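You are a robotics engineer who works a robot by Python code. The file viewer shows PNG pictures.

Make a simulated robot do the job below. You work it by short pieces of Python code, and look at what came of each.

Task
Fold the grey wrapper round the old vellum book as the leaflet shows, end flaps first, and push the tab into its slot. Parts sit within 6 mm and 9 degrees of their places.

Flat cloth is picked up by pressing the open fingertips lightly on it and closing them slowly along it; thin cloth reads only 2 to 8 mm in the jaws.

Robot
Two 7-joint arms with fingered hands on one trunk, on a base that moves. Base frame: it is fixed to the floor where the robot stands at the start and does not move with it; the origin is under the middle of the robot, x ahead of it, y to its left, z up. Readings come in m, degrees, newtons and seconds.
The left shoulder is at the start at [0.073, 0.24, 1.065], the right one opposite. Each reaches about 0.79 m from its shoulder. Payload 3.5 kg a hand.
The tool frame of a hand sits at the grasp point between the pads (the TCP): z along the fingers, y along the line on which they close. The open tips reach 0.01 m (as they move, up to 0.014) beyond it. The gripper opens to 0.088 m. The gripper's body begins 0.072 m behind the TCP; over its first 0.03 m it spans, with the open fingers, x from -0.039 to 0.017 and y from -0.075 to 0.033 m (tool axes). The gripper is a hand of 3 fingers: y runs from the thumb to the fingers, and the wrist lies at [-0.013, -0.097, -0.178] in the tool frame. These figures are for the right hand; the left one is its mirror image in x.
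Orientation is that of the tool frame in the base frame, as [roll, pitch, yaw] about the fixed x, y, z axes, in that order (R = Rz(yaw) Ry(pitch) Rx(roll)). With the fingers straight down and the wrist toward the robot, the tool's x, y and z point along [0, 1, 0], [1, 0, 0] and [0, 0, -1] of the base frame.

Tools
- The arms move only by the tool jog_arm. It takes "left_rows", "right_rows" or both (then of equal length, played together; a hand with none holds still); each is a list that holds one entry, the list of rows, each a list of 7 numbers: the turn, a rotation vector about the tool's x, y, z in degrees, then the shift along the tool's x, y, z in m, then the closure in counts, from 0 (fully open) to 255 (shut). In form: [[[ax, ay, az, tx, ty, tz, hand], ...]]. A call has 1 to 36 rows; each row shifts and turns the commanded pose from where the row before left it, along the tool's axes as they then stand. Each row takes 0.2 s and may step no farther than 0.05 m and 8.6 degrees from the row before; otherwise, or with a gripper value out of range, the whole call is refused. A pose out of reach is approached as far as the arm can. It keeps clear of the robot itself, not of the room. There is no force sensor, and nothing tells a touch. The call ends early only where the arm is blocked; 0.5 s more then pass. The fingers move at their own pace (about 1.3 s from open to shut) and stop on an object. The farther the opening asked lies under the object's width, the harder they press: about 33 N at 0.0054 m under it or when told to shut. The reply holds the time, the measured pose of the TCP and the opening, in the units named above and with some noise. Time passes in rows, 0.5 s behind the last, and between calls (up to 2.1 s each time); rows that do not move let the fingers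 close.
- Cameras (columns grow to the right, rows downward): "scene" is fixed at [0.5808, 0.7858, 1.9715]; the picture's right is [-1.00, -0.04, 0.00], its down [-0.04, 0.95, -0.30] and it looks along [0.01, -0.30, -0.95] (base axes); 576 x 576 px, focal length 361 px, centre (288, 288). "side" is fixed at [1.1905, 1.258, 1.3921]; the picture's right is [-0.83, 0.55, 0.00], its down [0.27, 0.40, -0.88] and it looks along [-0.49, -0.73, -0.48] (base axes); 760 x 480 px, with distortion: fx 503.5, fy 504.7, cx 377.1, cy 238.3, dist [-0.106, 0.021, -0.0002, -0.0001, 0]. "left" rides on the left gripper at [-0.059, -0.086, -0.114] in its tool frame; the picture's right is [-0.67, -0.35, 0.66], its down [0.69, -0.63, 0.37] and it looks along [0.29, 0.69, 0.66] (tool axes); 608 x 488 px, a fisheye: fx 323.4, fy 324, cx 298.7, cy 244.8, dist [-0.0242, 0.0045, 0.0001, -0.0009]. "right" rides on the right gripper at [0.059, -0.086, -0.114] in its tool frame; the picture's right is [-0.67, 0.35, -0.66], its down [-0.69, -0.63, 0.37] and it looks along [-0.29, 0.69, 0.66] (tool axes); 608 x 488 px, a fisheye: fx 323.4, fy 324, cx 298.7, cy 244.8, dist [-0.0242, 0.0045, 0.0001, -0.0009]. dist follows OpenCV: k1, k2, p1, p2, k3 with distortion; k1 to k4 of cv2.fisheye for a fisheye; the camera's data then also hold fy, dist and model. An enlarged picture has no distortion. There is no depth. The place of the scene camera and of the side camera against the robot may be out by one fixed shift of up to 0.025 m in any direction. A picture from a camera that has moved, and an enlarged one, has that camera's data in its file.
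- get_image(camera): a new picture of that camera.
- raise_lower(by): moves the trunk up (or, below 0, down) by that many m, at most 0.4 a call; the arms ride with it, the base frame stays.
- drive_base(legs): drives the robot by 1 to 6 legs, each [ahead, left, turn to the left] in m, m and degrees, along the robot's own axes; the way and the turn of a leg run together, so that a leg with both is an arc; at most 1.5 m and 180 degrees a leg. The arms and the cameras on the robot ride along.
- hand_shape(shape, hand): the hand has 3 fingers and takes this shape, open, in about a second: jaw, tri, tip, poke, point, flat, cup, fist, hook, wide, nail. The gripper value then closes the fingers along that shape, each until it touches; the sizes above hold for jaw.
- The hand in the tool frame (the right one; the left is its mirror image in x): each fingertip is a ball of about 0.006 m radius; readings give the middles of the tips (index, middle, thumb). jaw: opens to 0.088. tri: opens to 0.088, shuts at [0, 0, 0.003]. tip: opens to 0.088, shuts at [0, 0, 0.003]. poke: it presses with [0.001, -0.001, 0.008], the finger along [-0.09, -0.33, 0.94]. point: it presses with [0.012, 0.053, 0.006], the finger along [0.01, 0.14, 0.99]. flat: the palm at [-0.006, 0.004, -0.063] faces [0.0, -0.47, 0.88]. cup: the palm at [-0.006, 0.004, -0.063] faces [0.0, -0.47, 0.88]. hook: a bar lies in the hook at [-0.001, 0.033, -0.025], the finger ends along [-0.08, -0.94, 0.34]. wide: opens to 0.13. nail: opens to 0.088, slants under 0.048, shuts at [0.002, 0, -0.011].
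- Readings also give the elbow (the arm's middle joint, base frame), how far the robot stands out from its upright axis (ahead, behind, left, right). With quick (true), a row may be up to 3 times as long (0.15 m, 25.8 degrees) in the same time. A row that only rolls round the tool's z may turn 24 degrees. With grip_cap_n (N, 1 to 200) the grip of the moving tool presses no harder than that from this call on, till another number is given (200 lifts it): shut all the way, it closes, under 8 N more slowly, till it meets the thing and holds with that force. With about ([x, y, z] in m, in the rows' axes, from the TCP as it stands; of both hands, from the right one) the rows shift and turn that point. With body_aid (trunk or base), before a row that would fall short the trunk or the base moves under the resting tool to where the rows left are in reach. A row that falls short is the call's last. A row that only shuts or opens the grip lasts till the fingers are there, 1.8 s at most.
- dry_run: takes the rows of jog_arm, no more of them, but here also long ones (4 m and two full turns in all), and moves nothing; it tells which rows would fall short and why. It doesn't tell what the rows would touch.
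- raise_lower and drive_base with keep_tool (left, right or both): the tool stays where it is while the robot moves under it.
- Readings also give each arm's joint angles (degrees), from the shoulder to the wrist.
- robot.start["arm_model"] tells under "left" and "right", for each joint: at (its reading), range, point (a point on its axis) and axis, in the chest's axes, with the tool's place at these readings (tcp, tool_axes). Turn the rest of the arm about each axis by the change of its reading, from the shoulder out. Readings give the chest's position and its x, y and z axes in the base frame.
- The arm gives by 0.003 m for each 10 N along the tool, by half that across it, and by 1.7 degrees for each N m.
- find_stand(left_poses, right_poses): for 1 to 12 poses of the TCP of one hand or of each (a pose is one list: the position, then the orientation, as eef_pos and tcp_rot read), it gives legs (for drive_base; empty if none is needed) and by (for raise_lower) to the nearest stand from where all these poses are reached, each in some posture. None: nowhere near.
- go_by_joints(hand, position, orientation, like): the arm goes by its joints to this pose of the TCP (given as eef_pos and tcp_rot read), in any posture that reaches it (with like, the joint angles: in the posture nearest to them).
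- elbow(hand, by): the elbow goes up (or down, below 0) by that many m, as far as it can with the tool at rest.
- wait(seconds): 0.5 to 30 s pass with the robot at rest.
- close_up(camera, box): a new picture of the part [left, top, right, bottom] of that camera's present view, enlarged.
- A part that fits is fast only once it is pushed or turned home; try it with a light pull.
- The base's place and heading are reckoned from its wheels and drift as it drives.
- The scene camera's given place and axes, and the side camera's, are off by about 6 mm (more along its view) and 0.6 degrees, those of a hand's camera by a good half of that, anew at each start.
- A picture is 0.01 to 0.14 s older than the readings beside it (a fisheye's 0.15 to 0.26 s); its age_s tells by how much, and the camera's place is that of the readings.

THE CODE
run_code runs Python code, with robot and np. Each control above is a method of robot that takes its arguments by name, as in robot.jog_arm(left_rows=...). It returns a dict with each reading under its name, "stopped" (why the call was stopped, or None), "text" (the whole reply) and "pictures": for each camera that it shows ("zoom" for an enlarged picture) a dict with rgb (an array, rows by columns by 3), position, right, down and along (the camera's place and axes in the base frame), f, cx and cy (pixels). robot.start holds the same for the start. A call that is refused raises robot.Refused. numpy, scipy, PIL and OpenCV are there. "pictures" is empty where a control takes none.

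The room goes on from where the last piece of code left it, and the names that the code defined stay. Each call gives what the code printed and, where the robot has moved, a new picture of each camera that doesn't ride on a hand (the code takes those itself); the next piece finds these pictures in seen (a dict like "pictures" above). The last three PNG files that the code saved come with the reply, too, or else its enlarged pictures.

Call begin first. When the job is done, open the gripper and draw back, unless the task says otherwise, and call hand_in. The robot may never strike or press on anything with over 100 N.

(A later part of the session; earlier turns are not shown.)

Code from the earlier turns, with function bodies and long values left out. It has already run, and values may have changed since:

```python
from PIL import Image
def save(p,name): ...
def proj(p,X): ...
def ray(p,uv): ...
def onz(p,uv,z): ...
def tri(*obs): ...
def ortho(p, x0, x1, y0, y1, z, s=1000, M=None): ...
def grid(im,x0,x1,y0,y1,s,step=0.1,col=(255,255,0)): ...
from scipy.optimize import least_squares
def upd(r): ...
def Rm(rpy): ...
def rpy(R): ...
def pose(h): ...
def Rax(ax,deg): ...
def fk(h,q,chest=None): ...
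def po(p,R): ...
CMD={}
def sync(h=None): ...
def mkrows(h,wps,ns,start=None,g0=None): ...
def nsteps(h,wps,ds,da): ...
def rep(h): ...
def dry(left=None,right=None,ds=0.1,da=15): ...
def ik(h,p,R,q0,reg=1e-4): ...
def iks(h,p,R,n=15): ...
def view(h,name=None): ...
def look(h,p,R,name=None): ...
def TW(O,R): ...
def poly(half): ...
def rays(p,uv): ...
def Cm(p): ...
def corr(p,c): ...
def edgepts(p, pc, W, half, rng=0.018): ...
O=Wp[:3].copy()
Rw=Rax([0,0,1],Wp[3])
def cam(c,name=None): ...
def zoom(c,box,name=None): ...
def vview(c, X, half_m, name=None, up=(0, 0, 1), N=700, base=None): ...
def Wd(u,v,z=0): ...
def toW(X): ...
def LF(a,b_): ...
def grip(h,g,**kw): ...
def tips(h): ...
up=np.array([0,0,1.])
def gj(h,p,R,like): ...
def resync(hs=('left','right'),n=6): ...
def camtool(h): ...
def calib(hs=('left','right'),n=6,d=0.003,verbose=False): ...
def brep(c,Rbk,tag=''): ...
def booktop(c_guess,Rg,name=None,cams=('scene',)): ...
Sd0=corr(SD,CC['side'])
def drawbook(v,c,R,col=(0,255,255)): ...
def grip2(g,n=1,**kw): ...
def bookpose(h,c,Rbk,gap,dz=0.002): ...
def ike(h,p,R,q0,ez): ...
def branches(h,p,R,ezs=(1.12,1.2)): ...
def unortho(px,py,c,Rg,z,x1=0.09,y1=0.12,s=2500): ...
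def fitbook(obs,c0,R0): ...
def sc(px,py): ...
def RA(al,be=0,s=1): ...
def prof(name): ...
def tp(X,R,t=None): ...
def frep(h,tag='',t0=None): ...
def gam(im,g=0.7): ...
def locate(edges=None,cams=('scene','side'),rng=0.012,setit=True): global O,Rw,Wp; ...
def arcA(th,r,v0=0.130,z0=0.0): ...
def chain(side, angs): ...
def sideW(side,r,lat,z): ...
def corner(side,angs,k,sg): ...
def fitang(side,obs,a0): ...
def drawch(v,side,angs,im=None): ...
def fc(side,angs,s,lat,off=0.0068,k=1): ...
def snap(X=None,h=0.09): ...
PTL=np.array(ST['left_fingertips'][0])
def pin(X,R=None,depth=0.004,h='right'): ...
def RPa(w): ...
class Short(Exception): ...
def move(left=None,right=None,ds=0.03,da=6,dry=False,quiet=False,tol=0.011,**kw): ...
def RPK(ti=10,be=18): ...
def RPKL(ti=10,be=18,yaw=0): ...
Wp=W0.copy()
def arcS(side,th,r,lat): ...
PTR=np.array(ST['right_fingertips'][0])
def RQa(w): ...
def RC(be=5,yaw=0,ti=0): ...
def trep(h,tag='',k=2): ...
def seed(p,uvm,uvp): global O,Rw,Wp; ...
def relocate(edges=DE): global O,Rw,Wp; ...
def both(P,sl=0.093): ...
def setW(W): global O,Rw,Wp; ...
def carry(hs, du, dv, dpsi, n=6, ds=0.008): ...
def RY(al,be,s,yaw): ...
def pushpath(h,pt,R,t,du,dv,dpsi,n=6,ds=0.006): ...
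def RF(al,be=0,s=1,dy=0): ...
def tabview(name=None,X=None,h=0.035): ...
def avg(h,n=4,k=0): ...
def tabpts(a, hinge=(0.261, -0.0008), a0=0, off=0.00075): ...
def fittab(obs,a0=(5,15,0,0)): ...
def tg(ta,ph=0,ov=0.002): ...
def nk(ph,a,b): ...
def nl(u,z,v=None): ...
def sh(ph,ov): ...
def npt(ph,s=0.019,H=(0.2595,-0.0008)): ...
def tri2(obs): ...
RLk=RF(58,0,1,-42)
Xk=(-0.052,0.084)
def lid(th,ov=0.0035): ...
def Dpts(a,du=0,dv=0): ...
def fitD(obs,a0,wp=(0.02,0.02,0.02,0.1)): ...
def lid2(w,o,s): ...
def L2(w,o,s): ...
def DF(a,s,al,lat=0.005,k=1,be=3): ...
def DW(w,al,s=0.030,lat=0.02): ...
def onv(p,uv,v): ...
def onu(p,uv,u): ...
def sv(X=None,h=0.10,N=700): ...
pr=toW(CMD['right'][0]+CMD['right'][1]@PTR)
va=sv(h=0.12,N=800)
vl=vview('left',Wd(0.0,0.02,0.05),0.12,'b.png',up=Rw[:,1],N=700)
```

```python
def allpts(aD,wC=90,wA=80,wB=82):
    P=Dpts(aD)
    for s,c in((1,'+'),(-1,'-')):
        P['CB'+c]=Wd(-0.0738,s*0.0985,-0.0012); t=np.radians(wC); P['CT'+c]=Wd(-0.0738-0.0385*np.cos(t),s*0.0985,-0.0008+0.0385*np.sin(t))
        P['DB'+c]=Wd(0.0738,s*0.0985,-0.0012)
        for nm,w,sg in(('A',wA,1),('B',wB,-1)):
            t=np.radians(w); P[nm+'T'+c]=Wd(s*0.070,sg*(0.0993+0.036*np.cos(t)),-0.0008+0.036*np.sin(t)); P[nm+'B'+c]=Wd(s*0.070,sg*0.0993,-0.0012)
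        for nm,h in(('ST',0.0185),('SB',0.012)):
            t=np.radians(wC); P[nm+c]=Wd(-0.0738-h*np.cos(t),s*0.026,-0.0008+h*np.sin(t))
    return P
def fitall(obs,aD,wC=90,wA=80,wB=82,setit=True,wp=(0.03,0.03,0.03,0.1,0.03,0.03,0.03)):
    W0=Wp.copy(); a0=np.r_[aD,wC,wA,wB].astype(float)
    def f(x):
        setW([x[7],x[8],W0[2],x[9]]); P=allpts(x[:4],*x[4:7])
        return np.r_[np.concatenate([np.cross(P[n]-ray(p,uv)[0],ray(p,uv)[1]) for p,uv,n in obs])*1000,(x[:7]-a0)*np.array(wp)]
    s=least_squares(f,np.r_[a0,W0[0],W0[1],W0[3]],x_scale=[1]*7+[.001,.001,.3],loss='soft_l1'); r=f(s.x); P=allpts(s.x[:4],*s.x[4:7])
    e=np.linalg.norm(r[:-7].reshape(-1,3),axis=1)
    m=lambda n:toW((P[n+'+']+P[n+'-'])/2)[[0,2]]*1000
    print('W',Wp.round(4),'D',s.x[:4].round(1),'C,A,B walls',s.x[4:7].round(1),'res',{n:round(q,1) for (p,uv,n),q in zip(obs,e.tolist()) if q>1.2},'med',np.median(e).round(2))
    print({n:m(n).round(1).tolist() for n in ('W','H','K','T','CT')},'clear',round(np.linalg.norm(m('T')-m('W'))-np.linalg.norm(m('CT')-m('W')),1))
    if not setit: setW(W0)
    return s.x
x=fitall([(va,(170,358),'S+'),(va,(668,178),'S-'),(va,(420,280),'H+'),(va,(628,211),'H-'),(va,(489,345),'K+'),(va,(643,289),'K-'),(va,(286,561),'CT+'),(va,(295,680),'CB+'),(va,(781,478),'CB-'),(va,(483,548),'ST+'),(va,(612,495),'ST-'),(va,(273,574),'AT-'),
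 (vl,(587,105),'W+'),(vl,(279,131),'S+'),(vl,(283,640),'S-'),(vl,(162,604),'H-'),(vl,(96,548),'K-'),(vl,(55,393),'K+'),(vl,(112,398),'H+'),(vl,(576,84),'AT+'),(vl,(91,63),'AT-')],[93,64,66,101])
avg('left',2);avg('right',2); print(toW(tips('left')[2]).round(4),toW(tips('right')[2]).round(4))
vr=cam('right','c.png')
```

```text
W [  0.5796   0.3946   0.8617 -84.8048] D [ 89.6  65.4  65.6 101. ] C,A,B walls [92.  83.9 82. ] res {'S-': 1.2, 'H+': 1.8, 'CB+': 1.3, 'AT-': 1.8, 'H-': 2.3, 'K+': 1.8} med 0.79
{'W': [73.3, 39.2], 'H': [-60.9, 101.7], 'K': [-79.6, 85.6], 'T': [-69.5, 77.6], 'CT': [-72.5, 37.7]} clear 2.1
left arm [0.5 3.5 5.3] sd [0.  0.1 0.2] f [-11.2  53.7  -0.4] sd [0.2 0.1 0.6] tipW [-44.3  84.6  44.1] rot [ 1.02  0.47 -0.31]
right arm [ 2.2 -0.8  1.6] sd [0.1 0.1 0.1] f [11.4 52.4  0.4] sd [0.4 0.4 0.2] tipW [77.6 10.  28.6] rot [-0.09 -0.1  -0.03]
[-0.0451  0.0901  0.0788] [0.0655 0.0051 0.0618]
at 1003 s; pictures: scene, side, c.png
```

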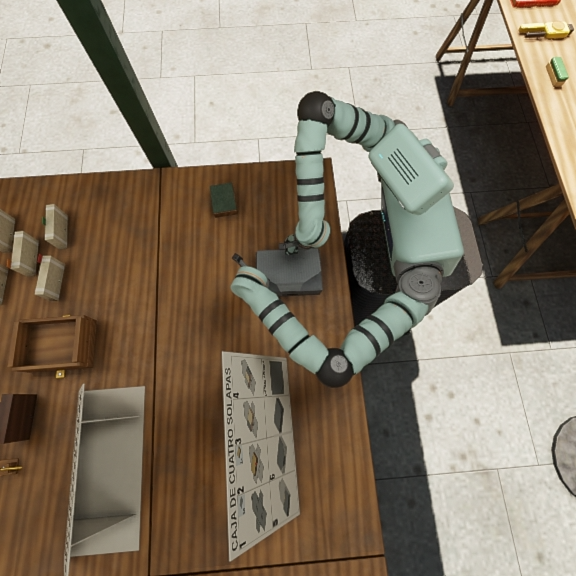

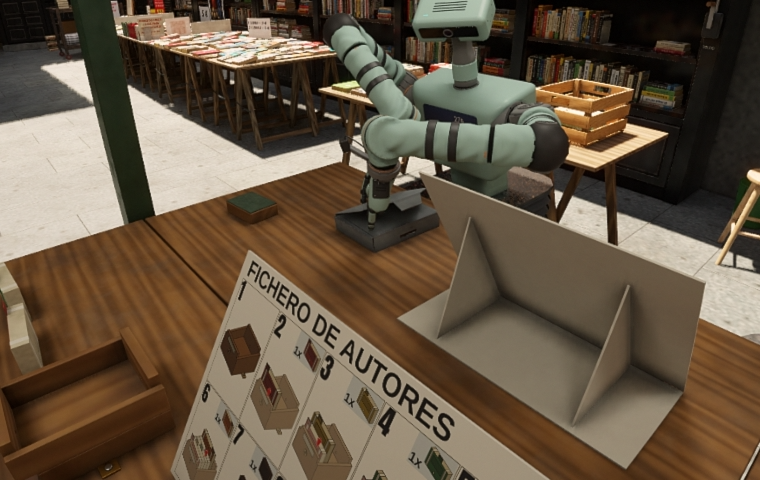

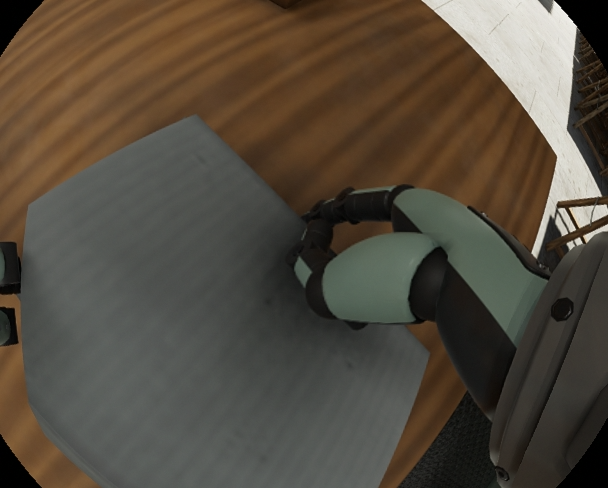

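```python
fr=[]
pr=toW(CMD['right'][0]+CMD['right'][1]@PTR); print(pr)
move(right=[tp(Wd(pr[0],0.012,0.0245),RF(18,12,-1),PTR)],ds=0.005,da=2.5,quiet=True); frep('right'); fr.append(sv(N=600)['rgb'])
move(right=[tp(Wd(pr[0],0.012,0.022),RF(12,12,-1),PTR)],ds=0.004,da=2); frep('right'); va=sv(N=600); fr.append(va['rgb'])
Image.fromarray(np.hstack(fr)).save('a.png'); vl=vview('left',Wd(0.0,0.02,0.05),0.12,'b.png',up=Rw[:,1],N=700)
```

```text
[0.07573851 0.01140695 0.02694632]
 arm [ 1.2 -1.2  1.5] tip(cmd) [75.9 11.4 24.3] f [11.3 53.   0.3] [ 14.3  25.8 -23.4]
right pos [0.5785 0.3703 0.8931] err mm [-1.3 -0.1  0.9] rot err [-0.2  0.1  0.4] open 0.0806 q [144.7, 13.3, -113.4, 96.0, -84.8, 88.9, -21.1] elb [0.5013, 0.1921, 1.254]
 arm [-0.  -1.3  0.9] tip(cmd) [74.4 11.4 22.3] f [11.4 51.4  0.2] [ 14.7  26.5 -22.9]
at 1005 s; pictures: scene, side, a.png, b.png
```

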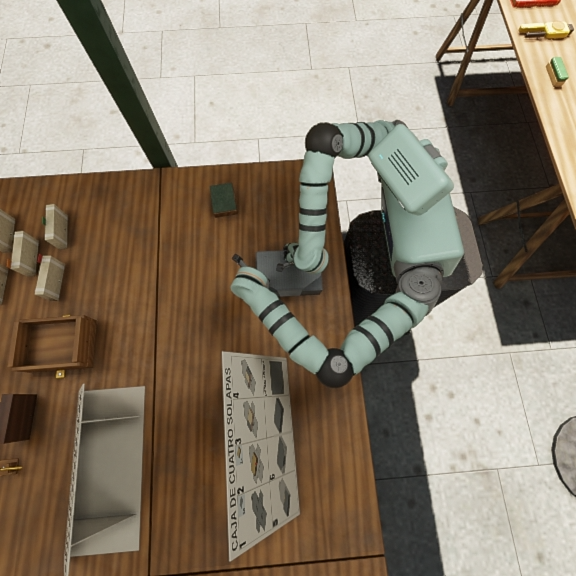

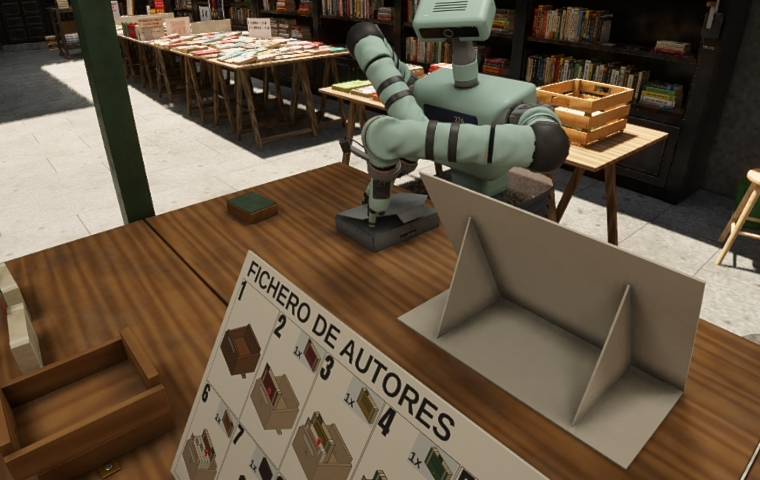

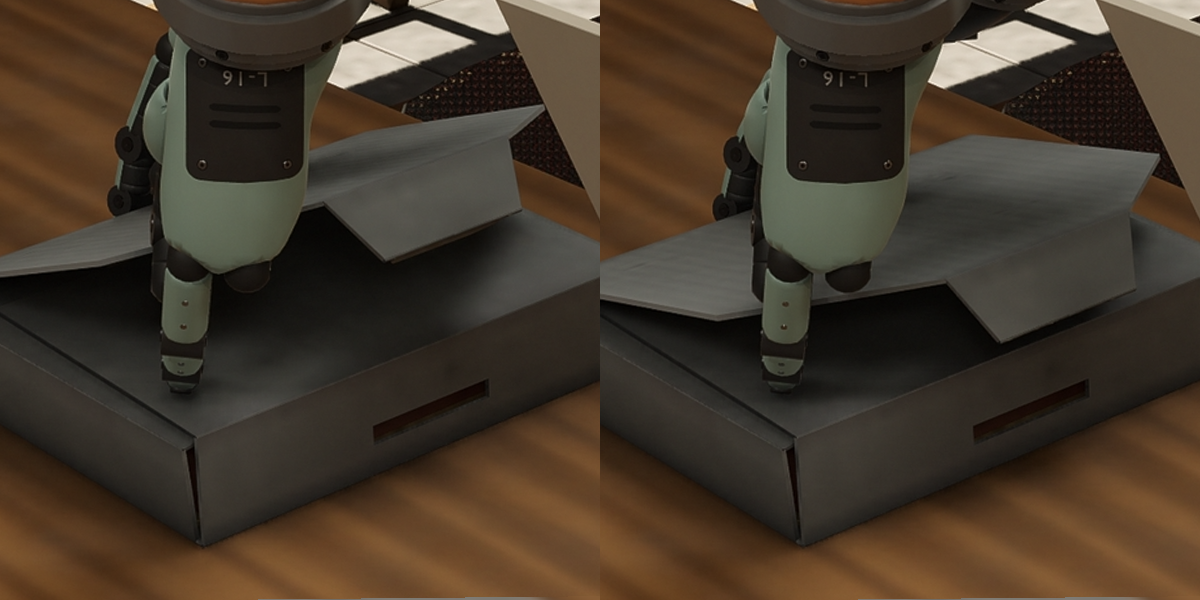

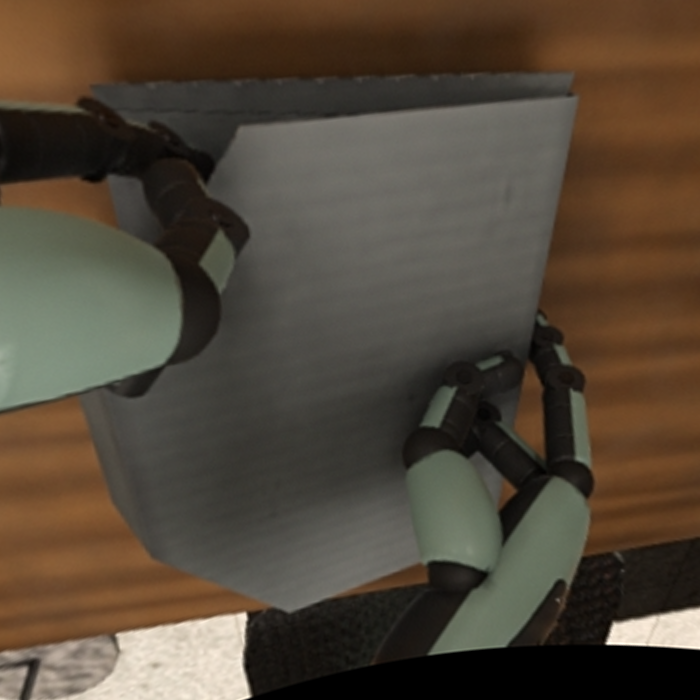

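```python
x=fitall([(va,(120,319),'S+'),(va,(560,152),'S-'),(va,(346,281),'H+'),(va,(530,214),'H-'),(va,(401,342),'K+'),(va,(536,289),'K-'),(va,(196,438),'CT+'),(va,(204,545),'CB+'),(va,(373,427),'ST+'),(va,(488,379),'ST-'),(va,(184,449),'AT-'),(va,(372,135),'W-'),
 (vl,(577,96),'W+'),(vl,(239,126),'S+'),(vl,(290,611),'S-'),(vl,(155,558),'H-'),(vl,(112,497),'K-'),(vl,(574,73),'AT+'),(vl,(90,86),'AT-')],[92,75,66,101],92)
fr=[]
move(right=[tp(Wd(pr[0],0.012,0.0195),RF(12,12,-1),PTR)],ds=0.0015,quiet=True); frep('right'); va=sv(Wd(-0.07,0.0,0.035),0.06,700); save(va,'a.png')
```

```text
W [  0.578    0.3937   0.8617 -84.7033] D [ 95.1  71.1  65.7 101. ] C,A,B walls [93.  81.9 82. ] res {'S+': 1.4, 'ST+': 1.8, 'ST-': 1.6, 'AT-': 1.3, 'S-': 2.2} med 1.01
{'W': [69.4, 39.0], 'H': [-74.4, 74.1], 'K': [-89.6, 54.7], 'T': [-78.1, 48.8], 'CT': [-71.8, 37.6]} clear 6.6
 arm [ 0.3 -1.4  2.1] tip(cmd) [75.1 10.2 19.4] f [10.1 52.1  0.2] [ 14.7  26.5 -22.9]
at 1006 s; pictures: scene, side, a.png
```

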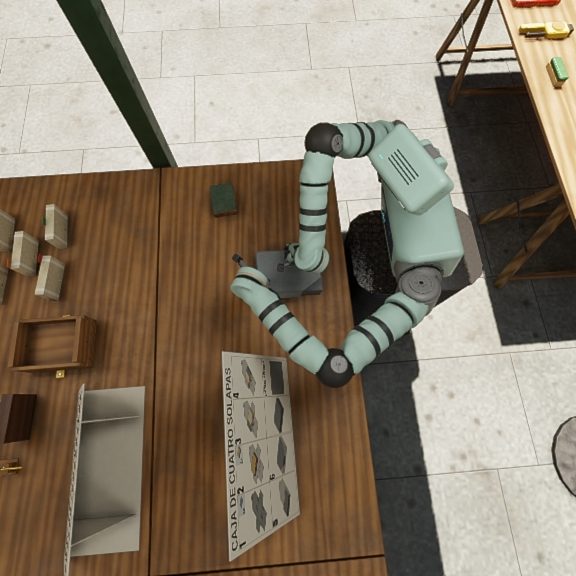

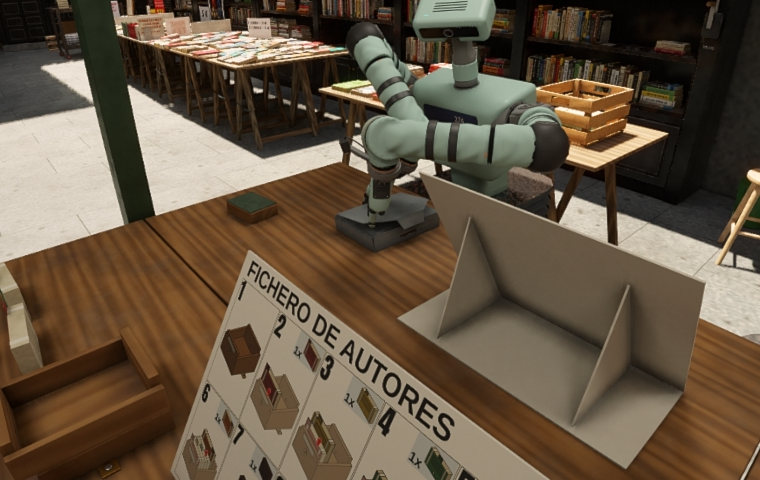

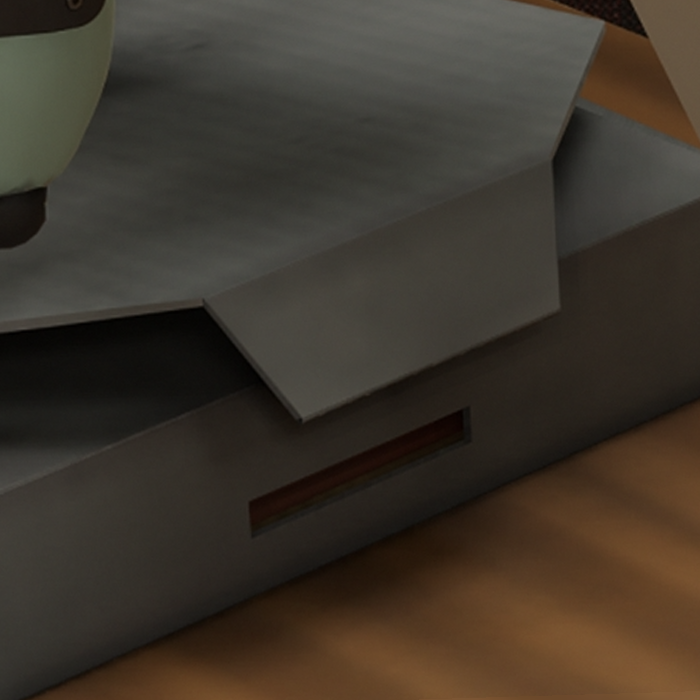

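```python
move(right=[tp(Wd(pr[0],0.012,0.0175),RF(12,12,-1),PTR)],ds=0.001,quiet=True); frep('right'); va=sv(Wd(-0.06,0.025,0.035),0.075,800); save(va,'a.png')
vl=vview('left',Wd(-0.03,0.05,0.05),0.07,'b.png',up=Rw[:,1],N=600); vr=cam('right','c.png')
```

```text
arm [ 0.7 -0.9  4.1] tip(cmd) [76.  11.  17.7] f [11.  53.  -0.1] [ 14.7  26.5 -22.9]
at 1007 s; pictures: scene, side, a.png, b.png, c.png
```

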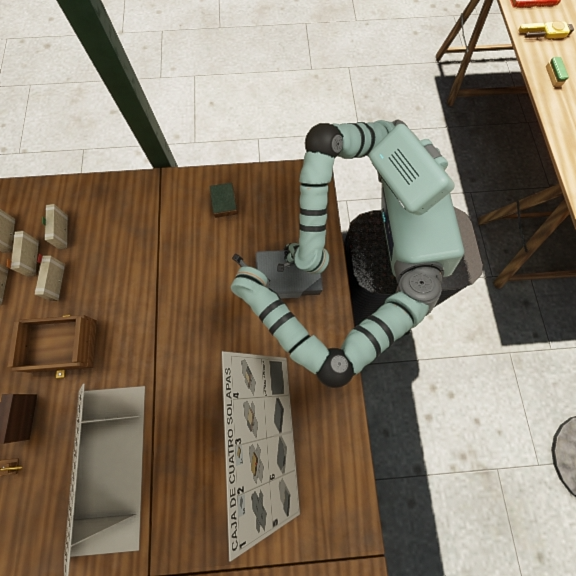

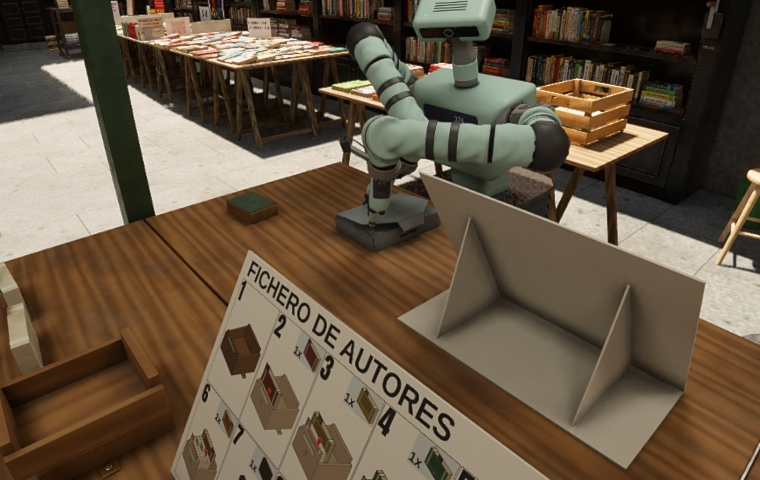

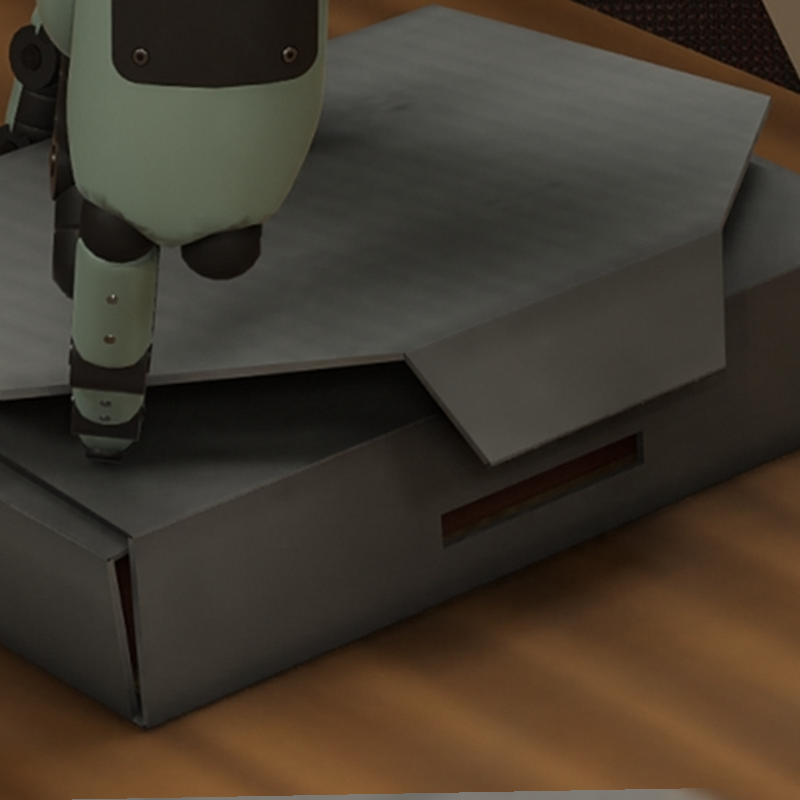

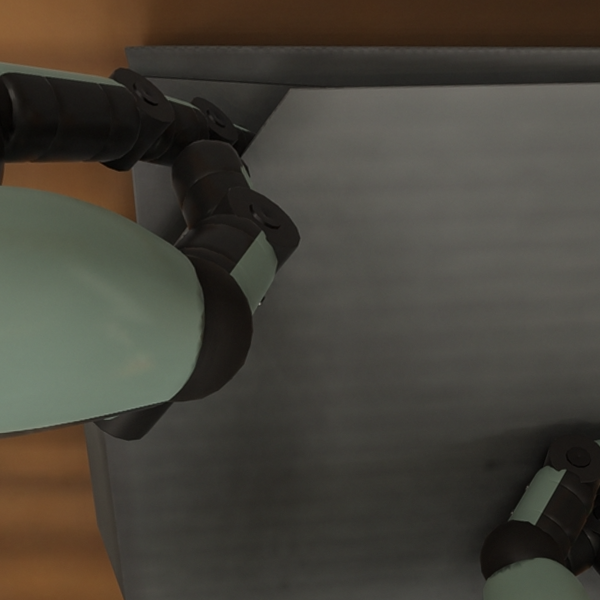

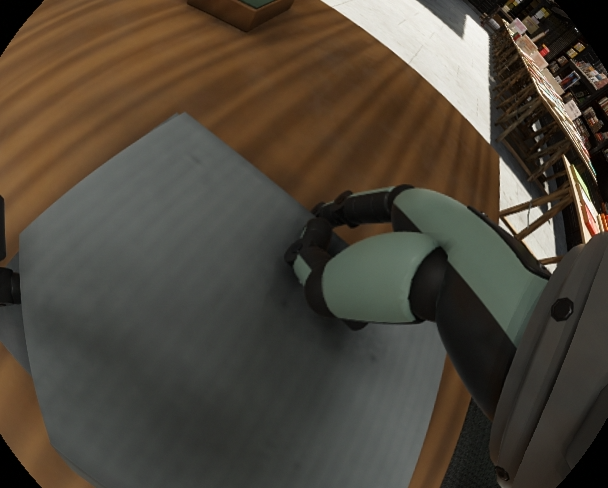

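```python
x=fitall([(va,(770,95),'S-'),(va,(405,354),'H+'),(va,(722,230),'H-'),(va,(490,464),'K+'),(va,(725,367),'K-'),(va,(133,537),'CT+'),(va,(145,727),'CB+'),(va,(441,516),'ST+'),(va,(643,431),'ST-'),(va,(110,559),'AT-'),(va,(437,6),'W-'),
 (vl,(289,88),'S+'),(vl,(125,47),'AT-'),(vr,(184,114),'W+'),(vr,(20,236),'S+')],[95,78,66,101],93)
avg('right',2); avg('left',2)
```

```text
W [  0.5786   0.3949   0.8617 -85.0771] D [ 94.5  78.5  63.4 101. ] C,A,B walls [92.2 83.8 82. ] res {'H+': 1.6, 'AT-': 1.6, 'W+': 1.2, 'S+': 1.2} med 0.82
{'W': [69.8, 39.1], 'H': [-77.1, 57.0], 'K': [-90.7, 36.4], 'T': [-78.8, 31.5], 'CT': [-72.3, 37.7]} clear 6.7
right arm [ 0.6 -0.6  4. ] sd [0.  0.2 0. ] f [11.  53.2 -1. ] sd [0.1 0.2 0.6] tipW [78.2 10.  22.5] rot [-0.1  -0.2   0.26]
left arm [-0.9  2.6  3.4] sd [0. 0. 0.] f [-11.9  52.9   0.1] sd [0.5 0.1 0.1] tipW [-44.7  84.4  42.6] rot [ 0.81  0.38 -0.21]
at 1009 s; pictures: scene, side
```

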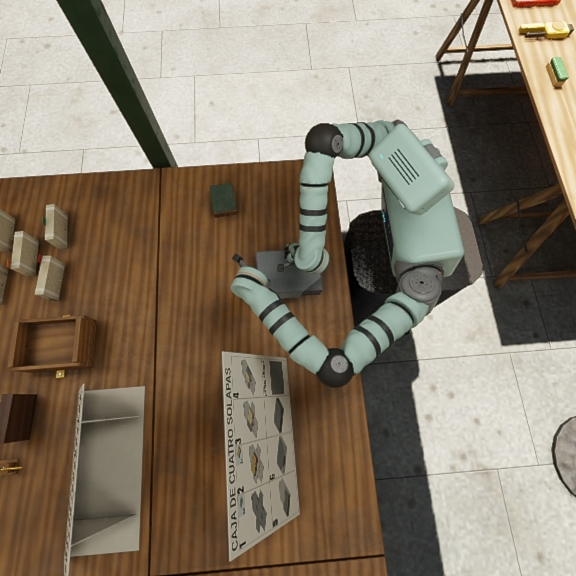

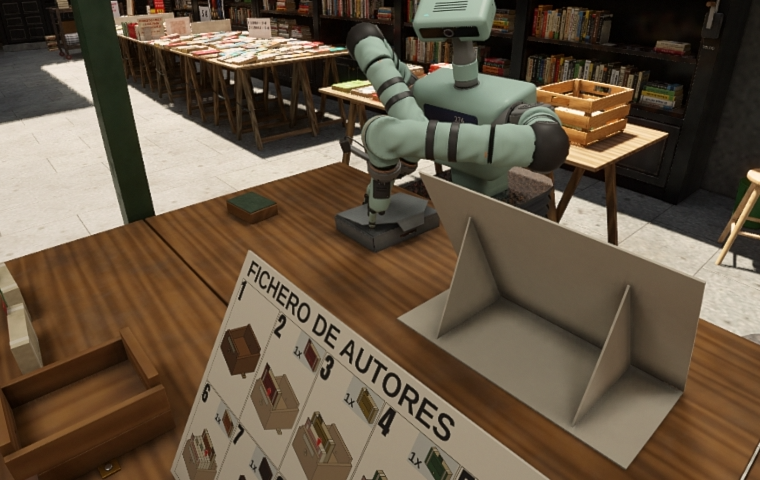

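```python
pl=toW(CMD['left'][0]+CMD['left'][1]@PTL); print(pl)
def LK(du,dv,z): return tp(Wd(pl[0]+du,pl[1]+dv,z),RLk,PTL)
move(left=[LK(-0.002,0.002,0.044),LK(-0.008,0.007,0.048),LK(-0.016,0.012,0.055),LK(-0.03,0.018,0.07)],ds=0.003,quiet=True); frep('right')
va=sv(Wd(-0.06,0.025,0.035),0.085,800); save(va,'a.png')
vl=vview('left',Wd(-0.04,0.02,0.04),0.11,'b.png',up=Rw[:,1],N=700)
```

```text
[-0.04359984  0.08217137  0.04      ]
 arm [ 0.4 -0.5  1.8] tip(cmd) [77.5 12.2 17. ] f [12.2 53.6  0.7] [ 15.5  25.7 -23.2]
at 1013 s; pictures: scene, side, a.png, b.png
```

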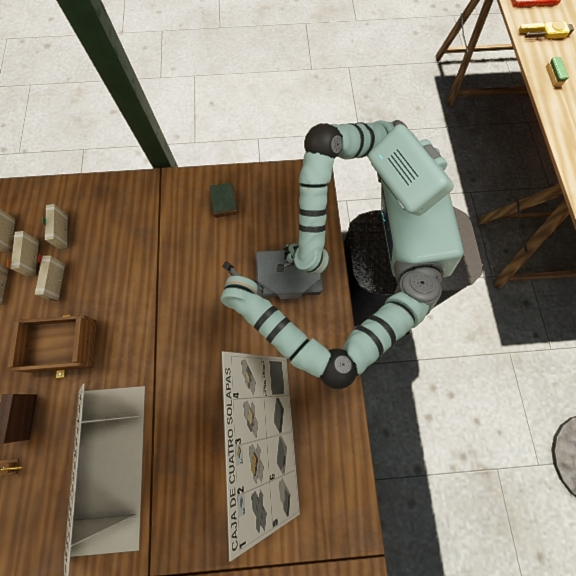

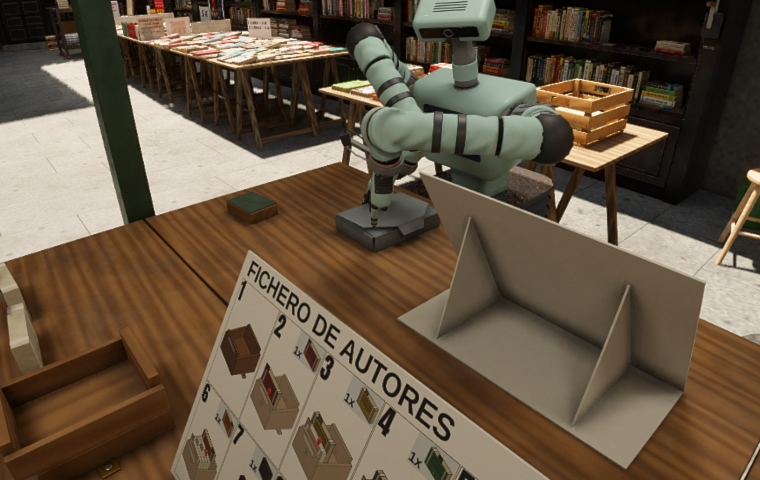

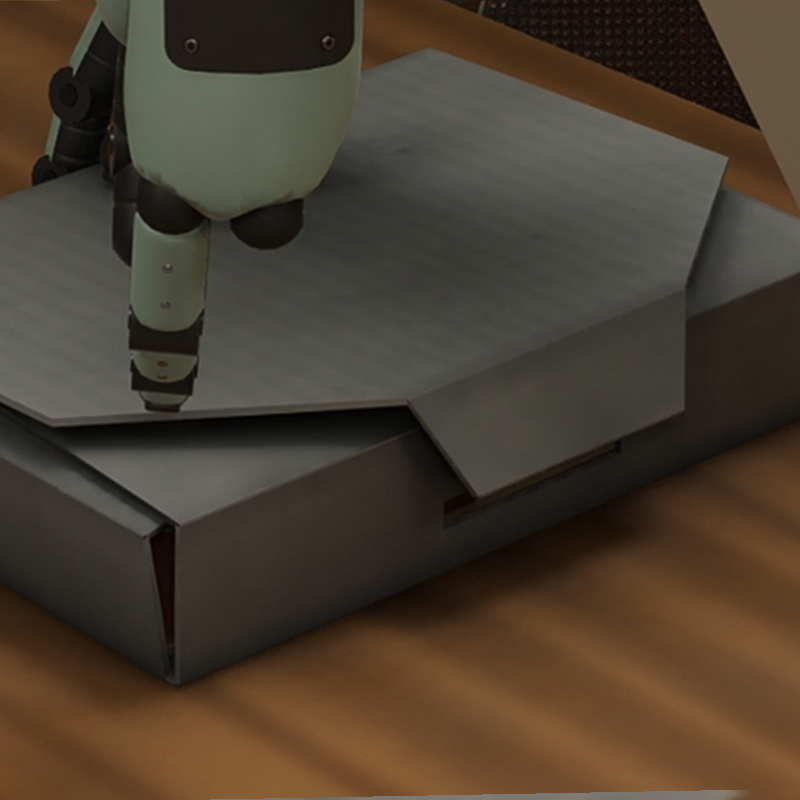

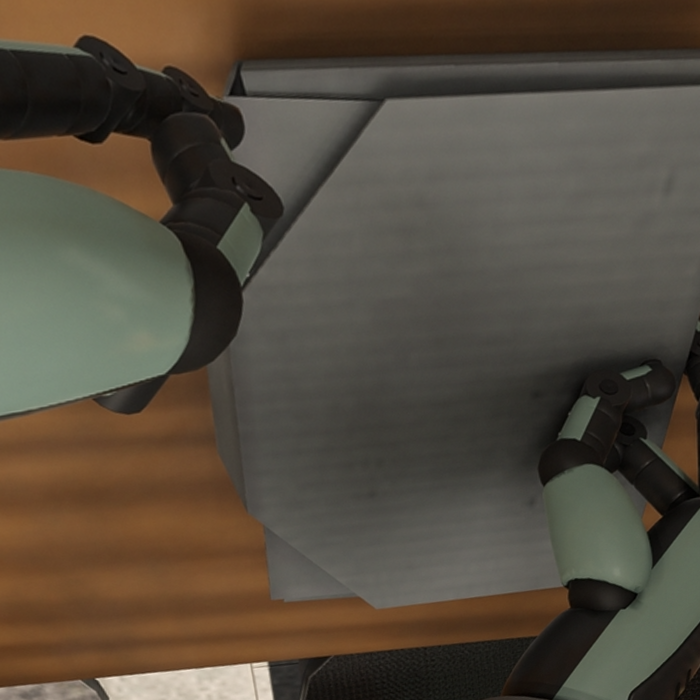

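```python
x=fitall([(va,(728,158),'S-'),(va,(54,422),'S+'),(va,(409,401),'H+'),(va,(686,288),'H-'),(va,(478,497),'K+'),(va,(685,410),'K-'),(va,(177,525),'CT+'),(va,(178,685),'CB+'),(va,(444,501),'ST+'),(va,(445,526),'SB+'),(va,(620,452),'SB-'),(va,(148,537),'AT-'),(va,(429,48),'W-'),
 (vl,(384,100),'S+'),(vl,(377,608),'S-'),(vl,(240,62),'AT-'),(vl,(271,598),'CT-'),(vl,(247,511),'H-')],[95,82,66,101],90)
P=allpts(x[:4],*x[4:7]); print('slot z',toW(P['SB+'])[2],toW(P['ST+'])[2])
for n,uv,v in (('slot top far',(444,501),0.026),('slot bot far',(445,528),0.026),('slot bot near',(620,452),-0.026),('K+',(478,497),0.0305),('K-',(685,410),-0.0305),('H+',(409,401),0.0405),('H-',(686,288),-0.0405),('CT',(177,525),0.0985),('CB',(178,685),0.0985)):
    print(n,(onv(va,uv,v)*1000).round(1))
```

```text
W [  0.5781   0.3945   0.8617 -84.5326] D [ 93.8  83.4  64.  101. ] C,A,B walls [90.2 80.3 82. ] res {'ST+': 1.4, 'SB-': 1.3, 'AT-': 3.4, 'S+': 1.5, 'S-': 1.8, 'CT-': 1.3} med 1.11
{'W': [70.4, 39.1], 'H': [-77.4, 46.3], 'K': [-89.4, 24.7], 'T': [-77.1, 20.7], 'CT': [-73.7, 37.7]} clear 4.5
slot z 0.011199952881815967 0.01769992735946624
slot top far [-74.1  26.   16.2]
slot bot far [-74.4  26.    9.8]
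slot bot near [-73.9 -26.    9.8]
K+ [-89.6  30.5  25. ]
K- [-89.1 -30.5  24.4]
H+ [-79.1  40.5  47. ]
H- [-78.4 -40.5  46.6]
CT [-73.6  98.5  36.4]
CB [-72.8  98.5  -1.4]
at 1013 s; pictures: none, as the robot has not moved
```

```python
p,R=CMD['right']; move(right=(p-up*0.003,R),ds=0.001,quiet=True); frep('right')
RLn=RF(70,0,1)
move(left=[tp(Wd(-0.11,0.07,0.07),RF(64,0,1,-25),PTL),tp(Wd(-0.12,0.0,0.05),RLn,PTL),tp(Wd(-0.105,0.0,0.022),RLn,PTL)],ds=0.015); avg('left',2)
va=sv(Wd(-0.075,0.01,0.025),0.06,800); save(va,'a.png')
vl=vview('left',Wd(-0.075,0.0,0.025),0.06,'b.png',N=700)
```

```text
arm [0.2 1.  3.3] tip(cmd) [76.6 10.6 14.9] f [11.  52.7 -0.3] [ 15.5  25.7 -23.2]
left pos [0.5583 0.4815 0.9336] err mm [0.7 1.8 0.9] rot err [ 0.2  0.3 -0.2] open 0.0 q [79.3, 93.8, -64.0, 128.0, -77.9, 67.2, -64.5] elb [0.3124, 0.7972, 1.1258]
left arm [-1.6  0.9  1.2] sd [0.1 0.1 0. ] f [-11.5  52.   -0.2] sd [0. 0. 0.] tipW [-106.3    0.1   23.4] rot [-0.3   0.1  -0.17]
at 1018 s; pictures: scene, side, a.png, b.png
```

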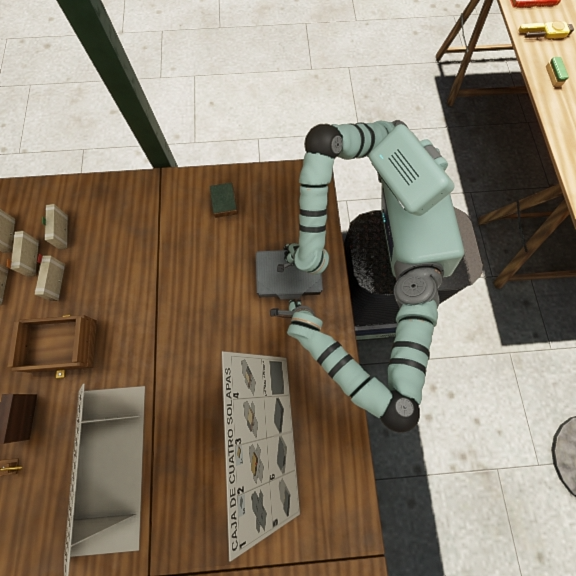

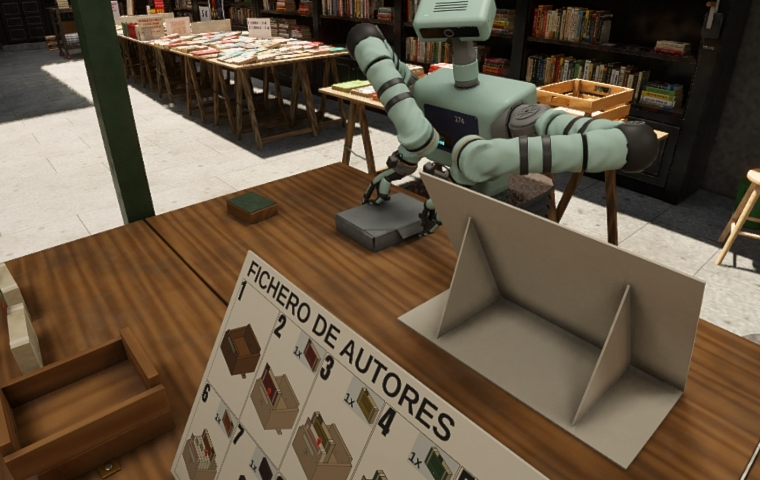

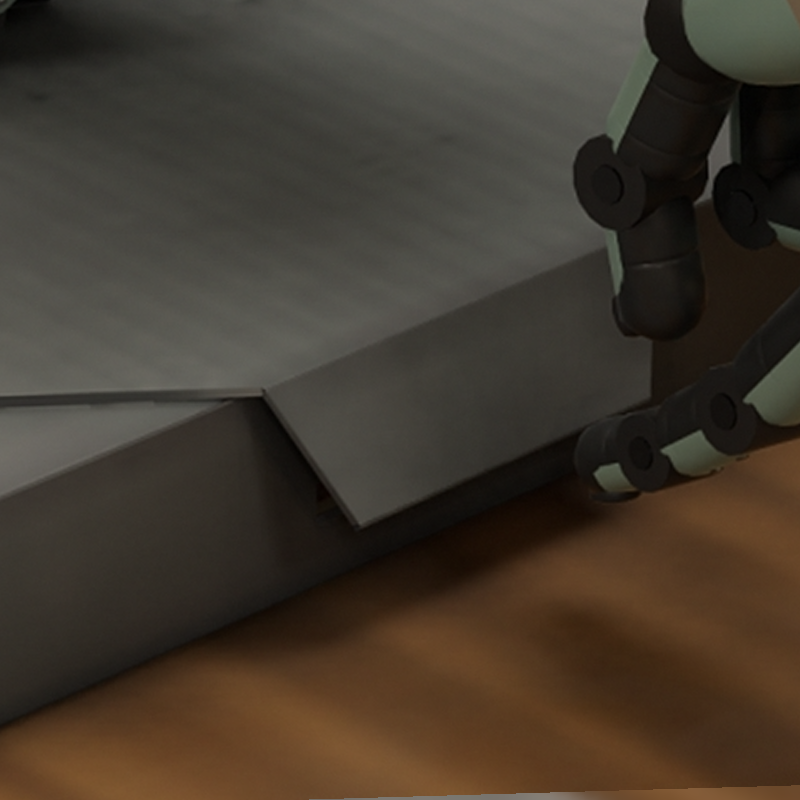

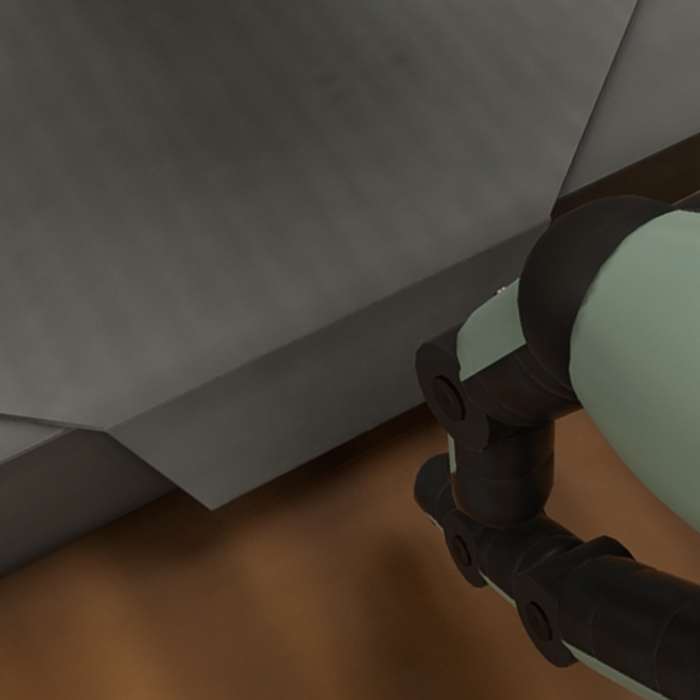

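```python
fr=[]
def LNk(u,z=0.0215): return tp(Wd(u+0.0015,0,z),RLn,PTL)
move(left=[LNk(-0.096),LNk(-0.0885,0.021)],ds=0.002,quiet=True); frep('left'); va=sv(Wd(-0.075,0.01,0.025),0.055,700); fr.append(va['rgb'])
print((onv(va,(0,0),0)*0), )
Image.fromarray(gam(fr[0])).save('a.png'); vl=vview('left',Wd(-0.075,0.0,0.025),0.06,'b.png',N=700)
```

```text
arm [-1.   0.9  0.3] tip(cmd) [-87.2  -0.5  20.1] f [-11.8  53.2  -0.3] [-14.3  26.5 -22.7]
[0. 0. 0.]
at 1020 s; pictures: scene, side, a.png, b.png
```

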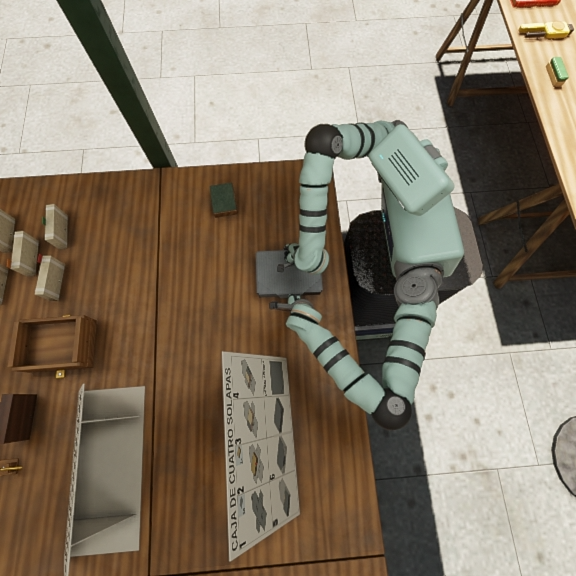

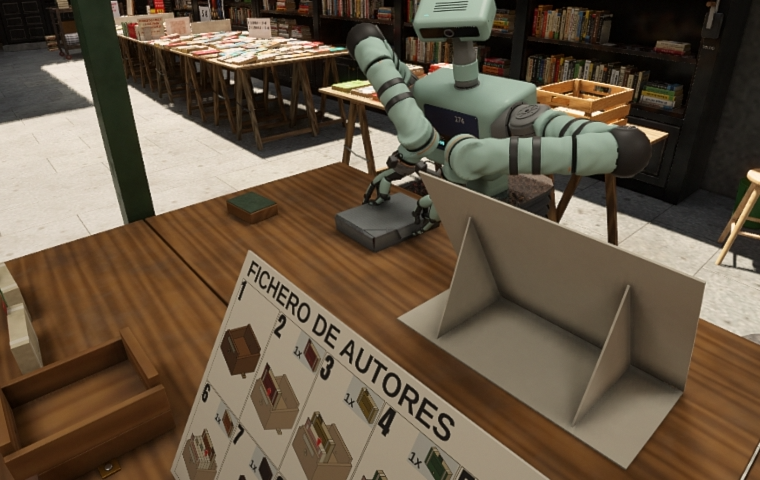

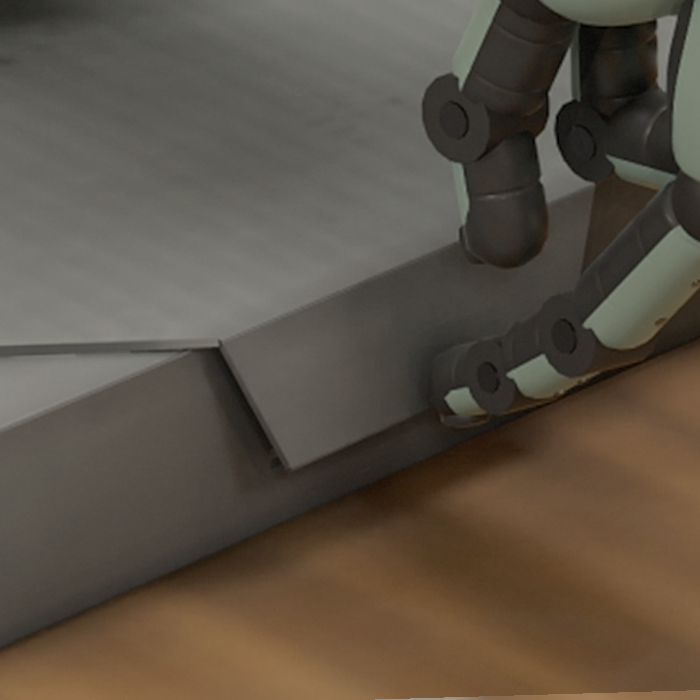

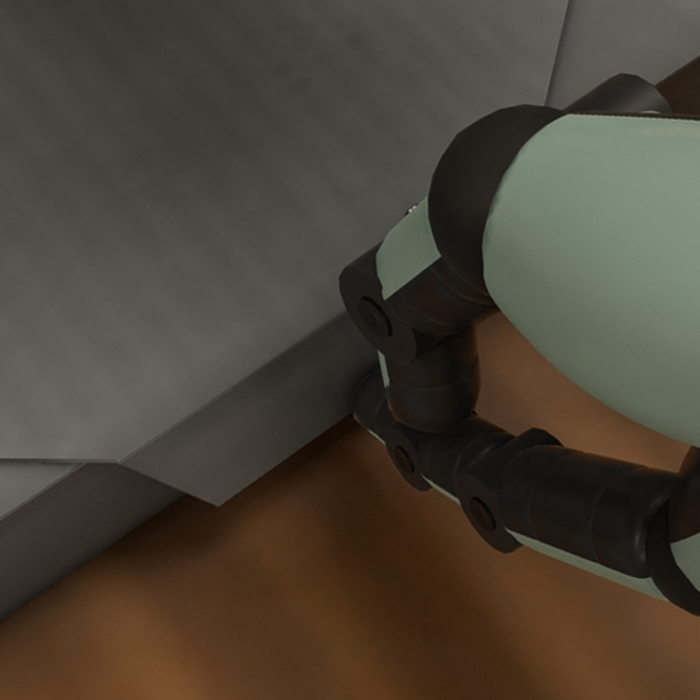

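```python
for n,uv,v in (('K+',(289,469),0.0305),('H+',(221,343),0.0405),('H-',(594,184),-0.0405)): print(n,(onv(va,uv,v)*1000).round(1))
move(left=[LNk(-0.084,0.0205),LNk(-0.0795,0.0205)],ds=0.0015,quiet=True); avg('left',2); va=sv(Wd(-0.075,0.01,0.025),0.055,700)
Image.fromarray(gam(va['rgb'])).save('a.png'); vl=vview('left',Wd(-0.075,0.0,0.025),0.06,'b.png',N=700)
```

```text
K+ [-83.2  30.5  14.6]
H+ [-78.8  40.5  38.5]
H- [-78.1 -40.5  38.2]
left arm [-2.5 -0.4  0.5] sd [0.2 0.  0.1] f [-12.   53.   -0.8] sd [0.2 0.2 0.6] tipW [-81.1  -0.7  20.5] rot [-0.2   0.8   0.03]
at 1023 s; pictures: scene, side, a.png, b.png
```

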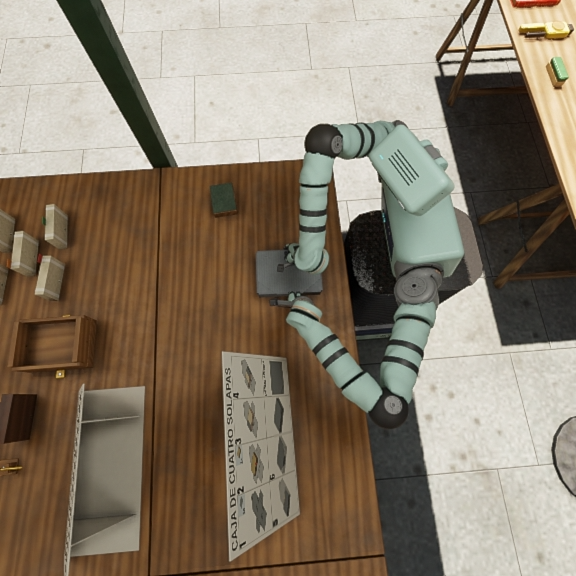

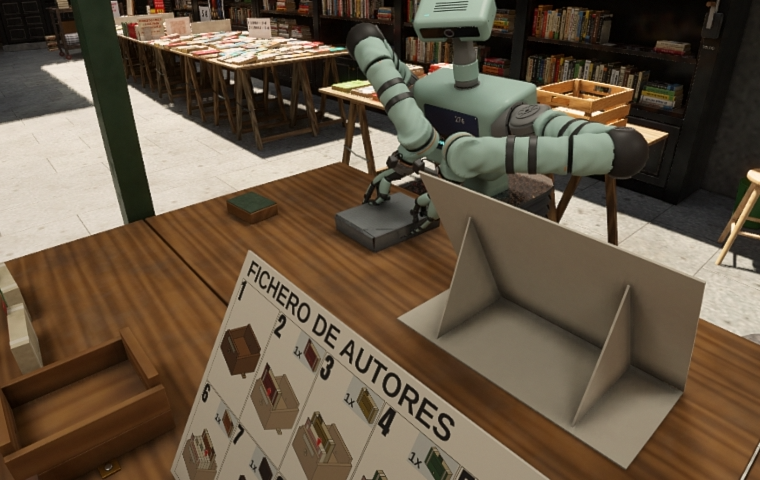

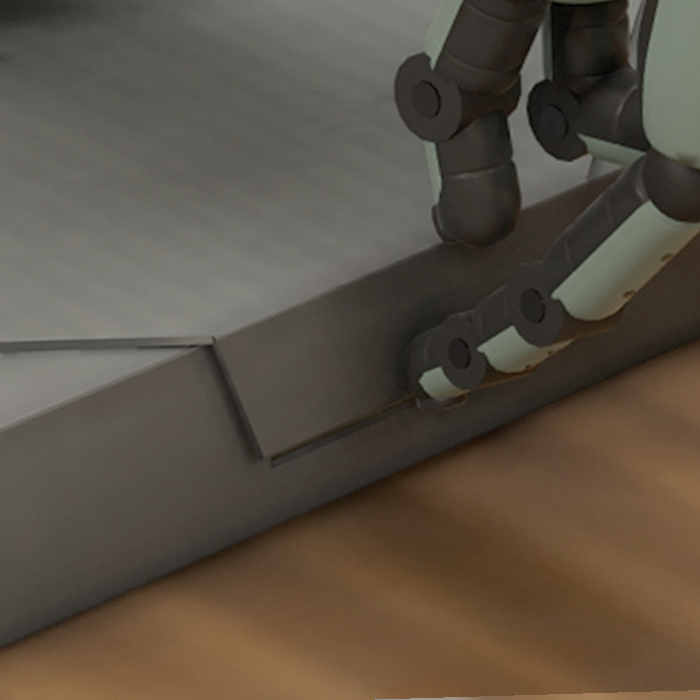

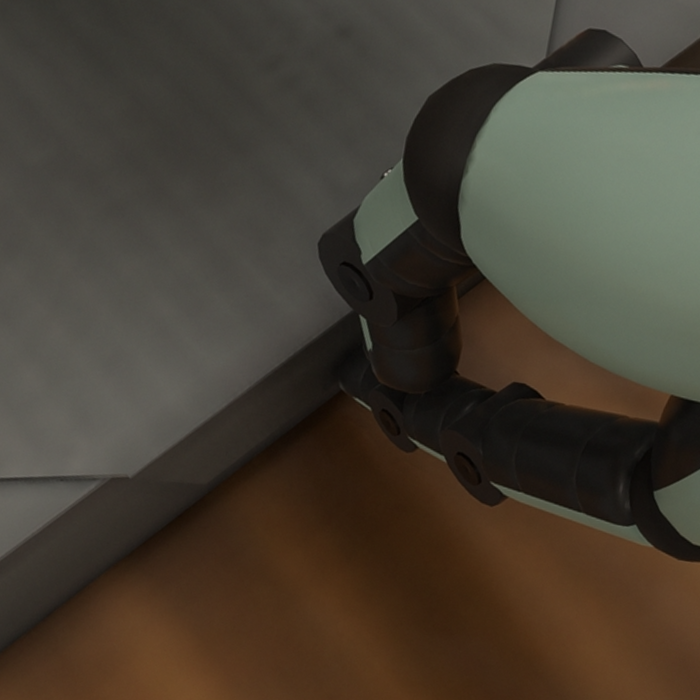

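```python
for n,uv,v in (('K+',(265,459),0.0305),('H+',(214,339),0.0405)): print(n,(onv(va,uv,v)*1000).round(1))
fr=[]
move(left=[LNk(-0.0775,0.020)],ds=0.001,quiet=True); frep('left'); fr.append(gam(sv(Wd(-0.06,0.02,0.025),0.075,600)['rgb']))
p,R=CMD['right']; U=Rw[:,0]
move(left=[LNk(-0.0795,0.020),LNk(-0.0805,0.020)],right=[(p+U*0.002+up*0.003,R),(p+U*0.008+up*0.012,R)],ds=0.002,quiet=True)
move(right=[(p+U*0.02+up*0.04,R),tp(Wd(0.13,0.0,0.10),RF(40,10,-1),PTR)],ds=0.012,quiet=True); fr.append(gam(sv(Wd(-0.06,0.02,0.025),0.075,600)['rgb']))
move(left=[LNk(-0.086,0.020),LNk(-0.10,0.021),LNk(-0.115,0.03)],ds=0.003,quiet=True); fr.append(gam(sv(Wd(-0.06,0.02,0.025),0.075,600)['rgb']))
Image.fromarray(np.hstack(fr)).save('a.png')
va=sv(Wd(-0.0,0.0,0.02),0.135,900); save(va,'b.png'); vl=vview('left',Wd(-0.04,0.0,0.025),0.13,'c.png',N=800)
```

```text
K+ [-77.6  30.5  14.1]
H+ [-77.2  40.5  38.6]
 arm [-3.1  0.5  1.5] tip(cmd) [-77.2  -1.6  19.8] f [-10.7  52.9  -1.5] [-14.3  26.5 -22.7]
at 1033 s; pictures: scene, side, a.png, b.png, c.png
```

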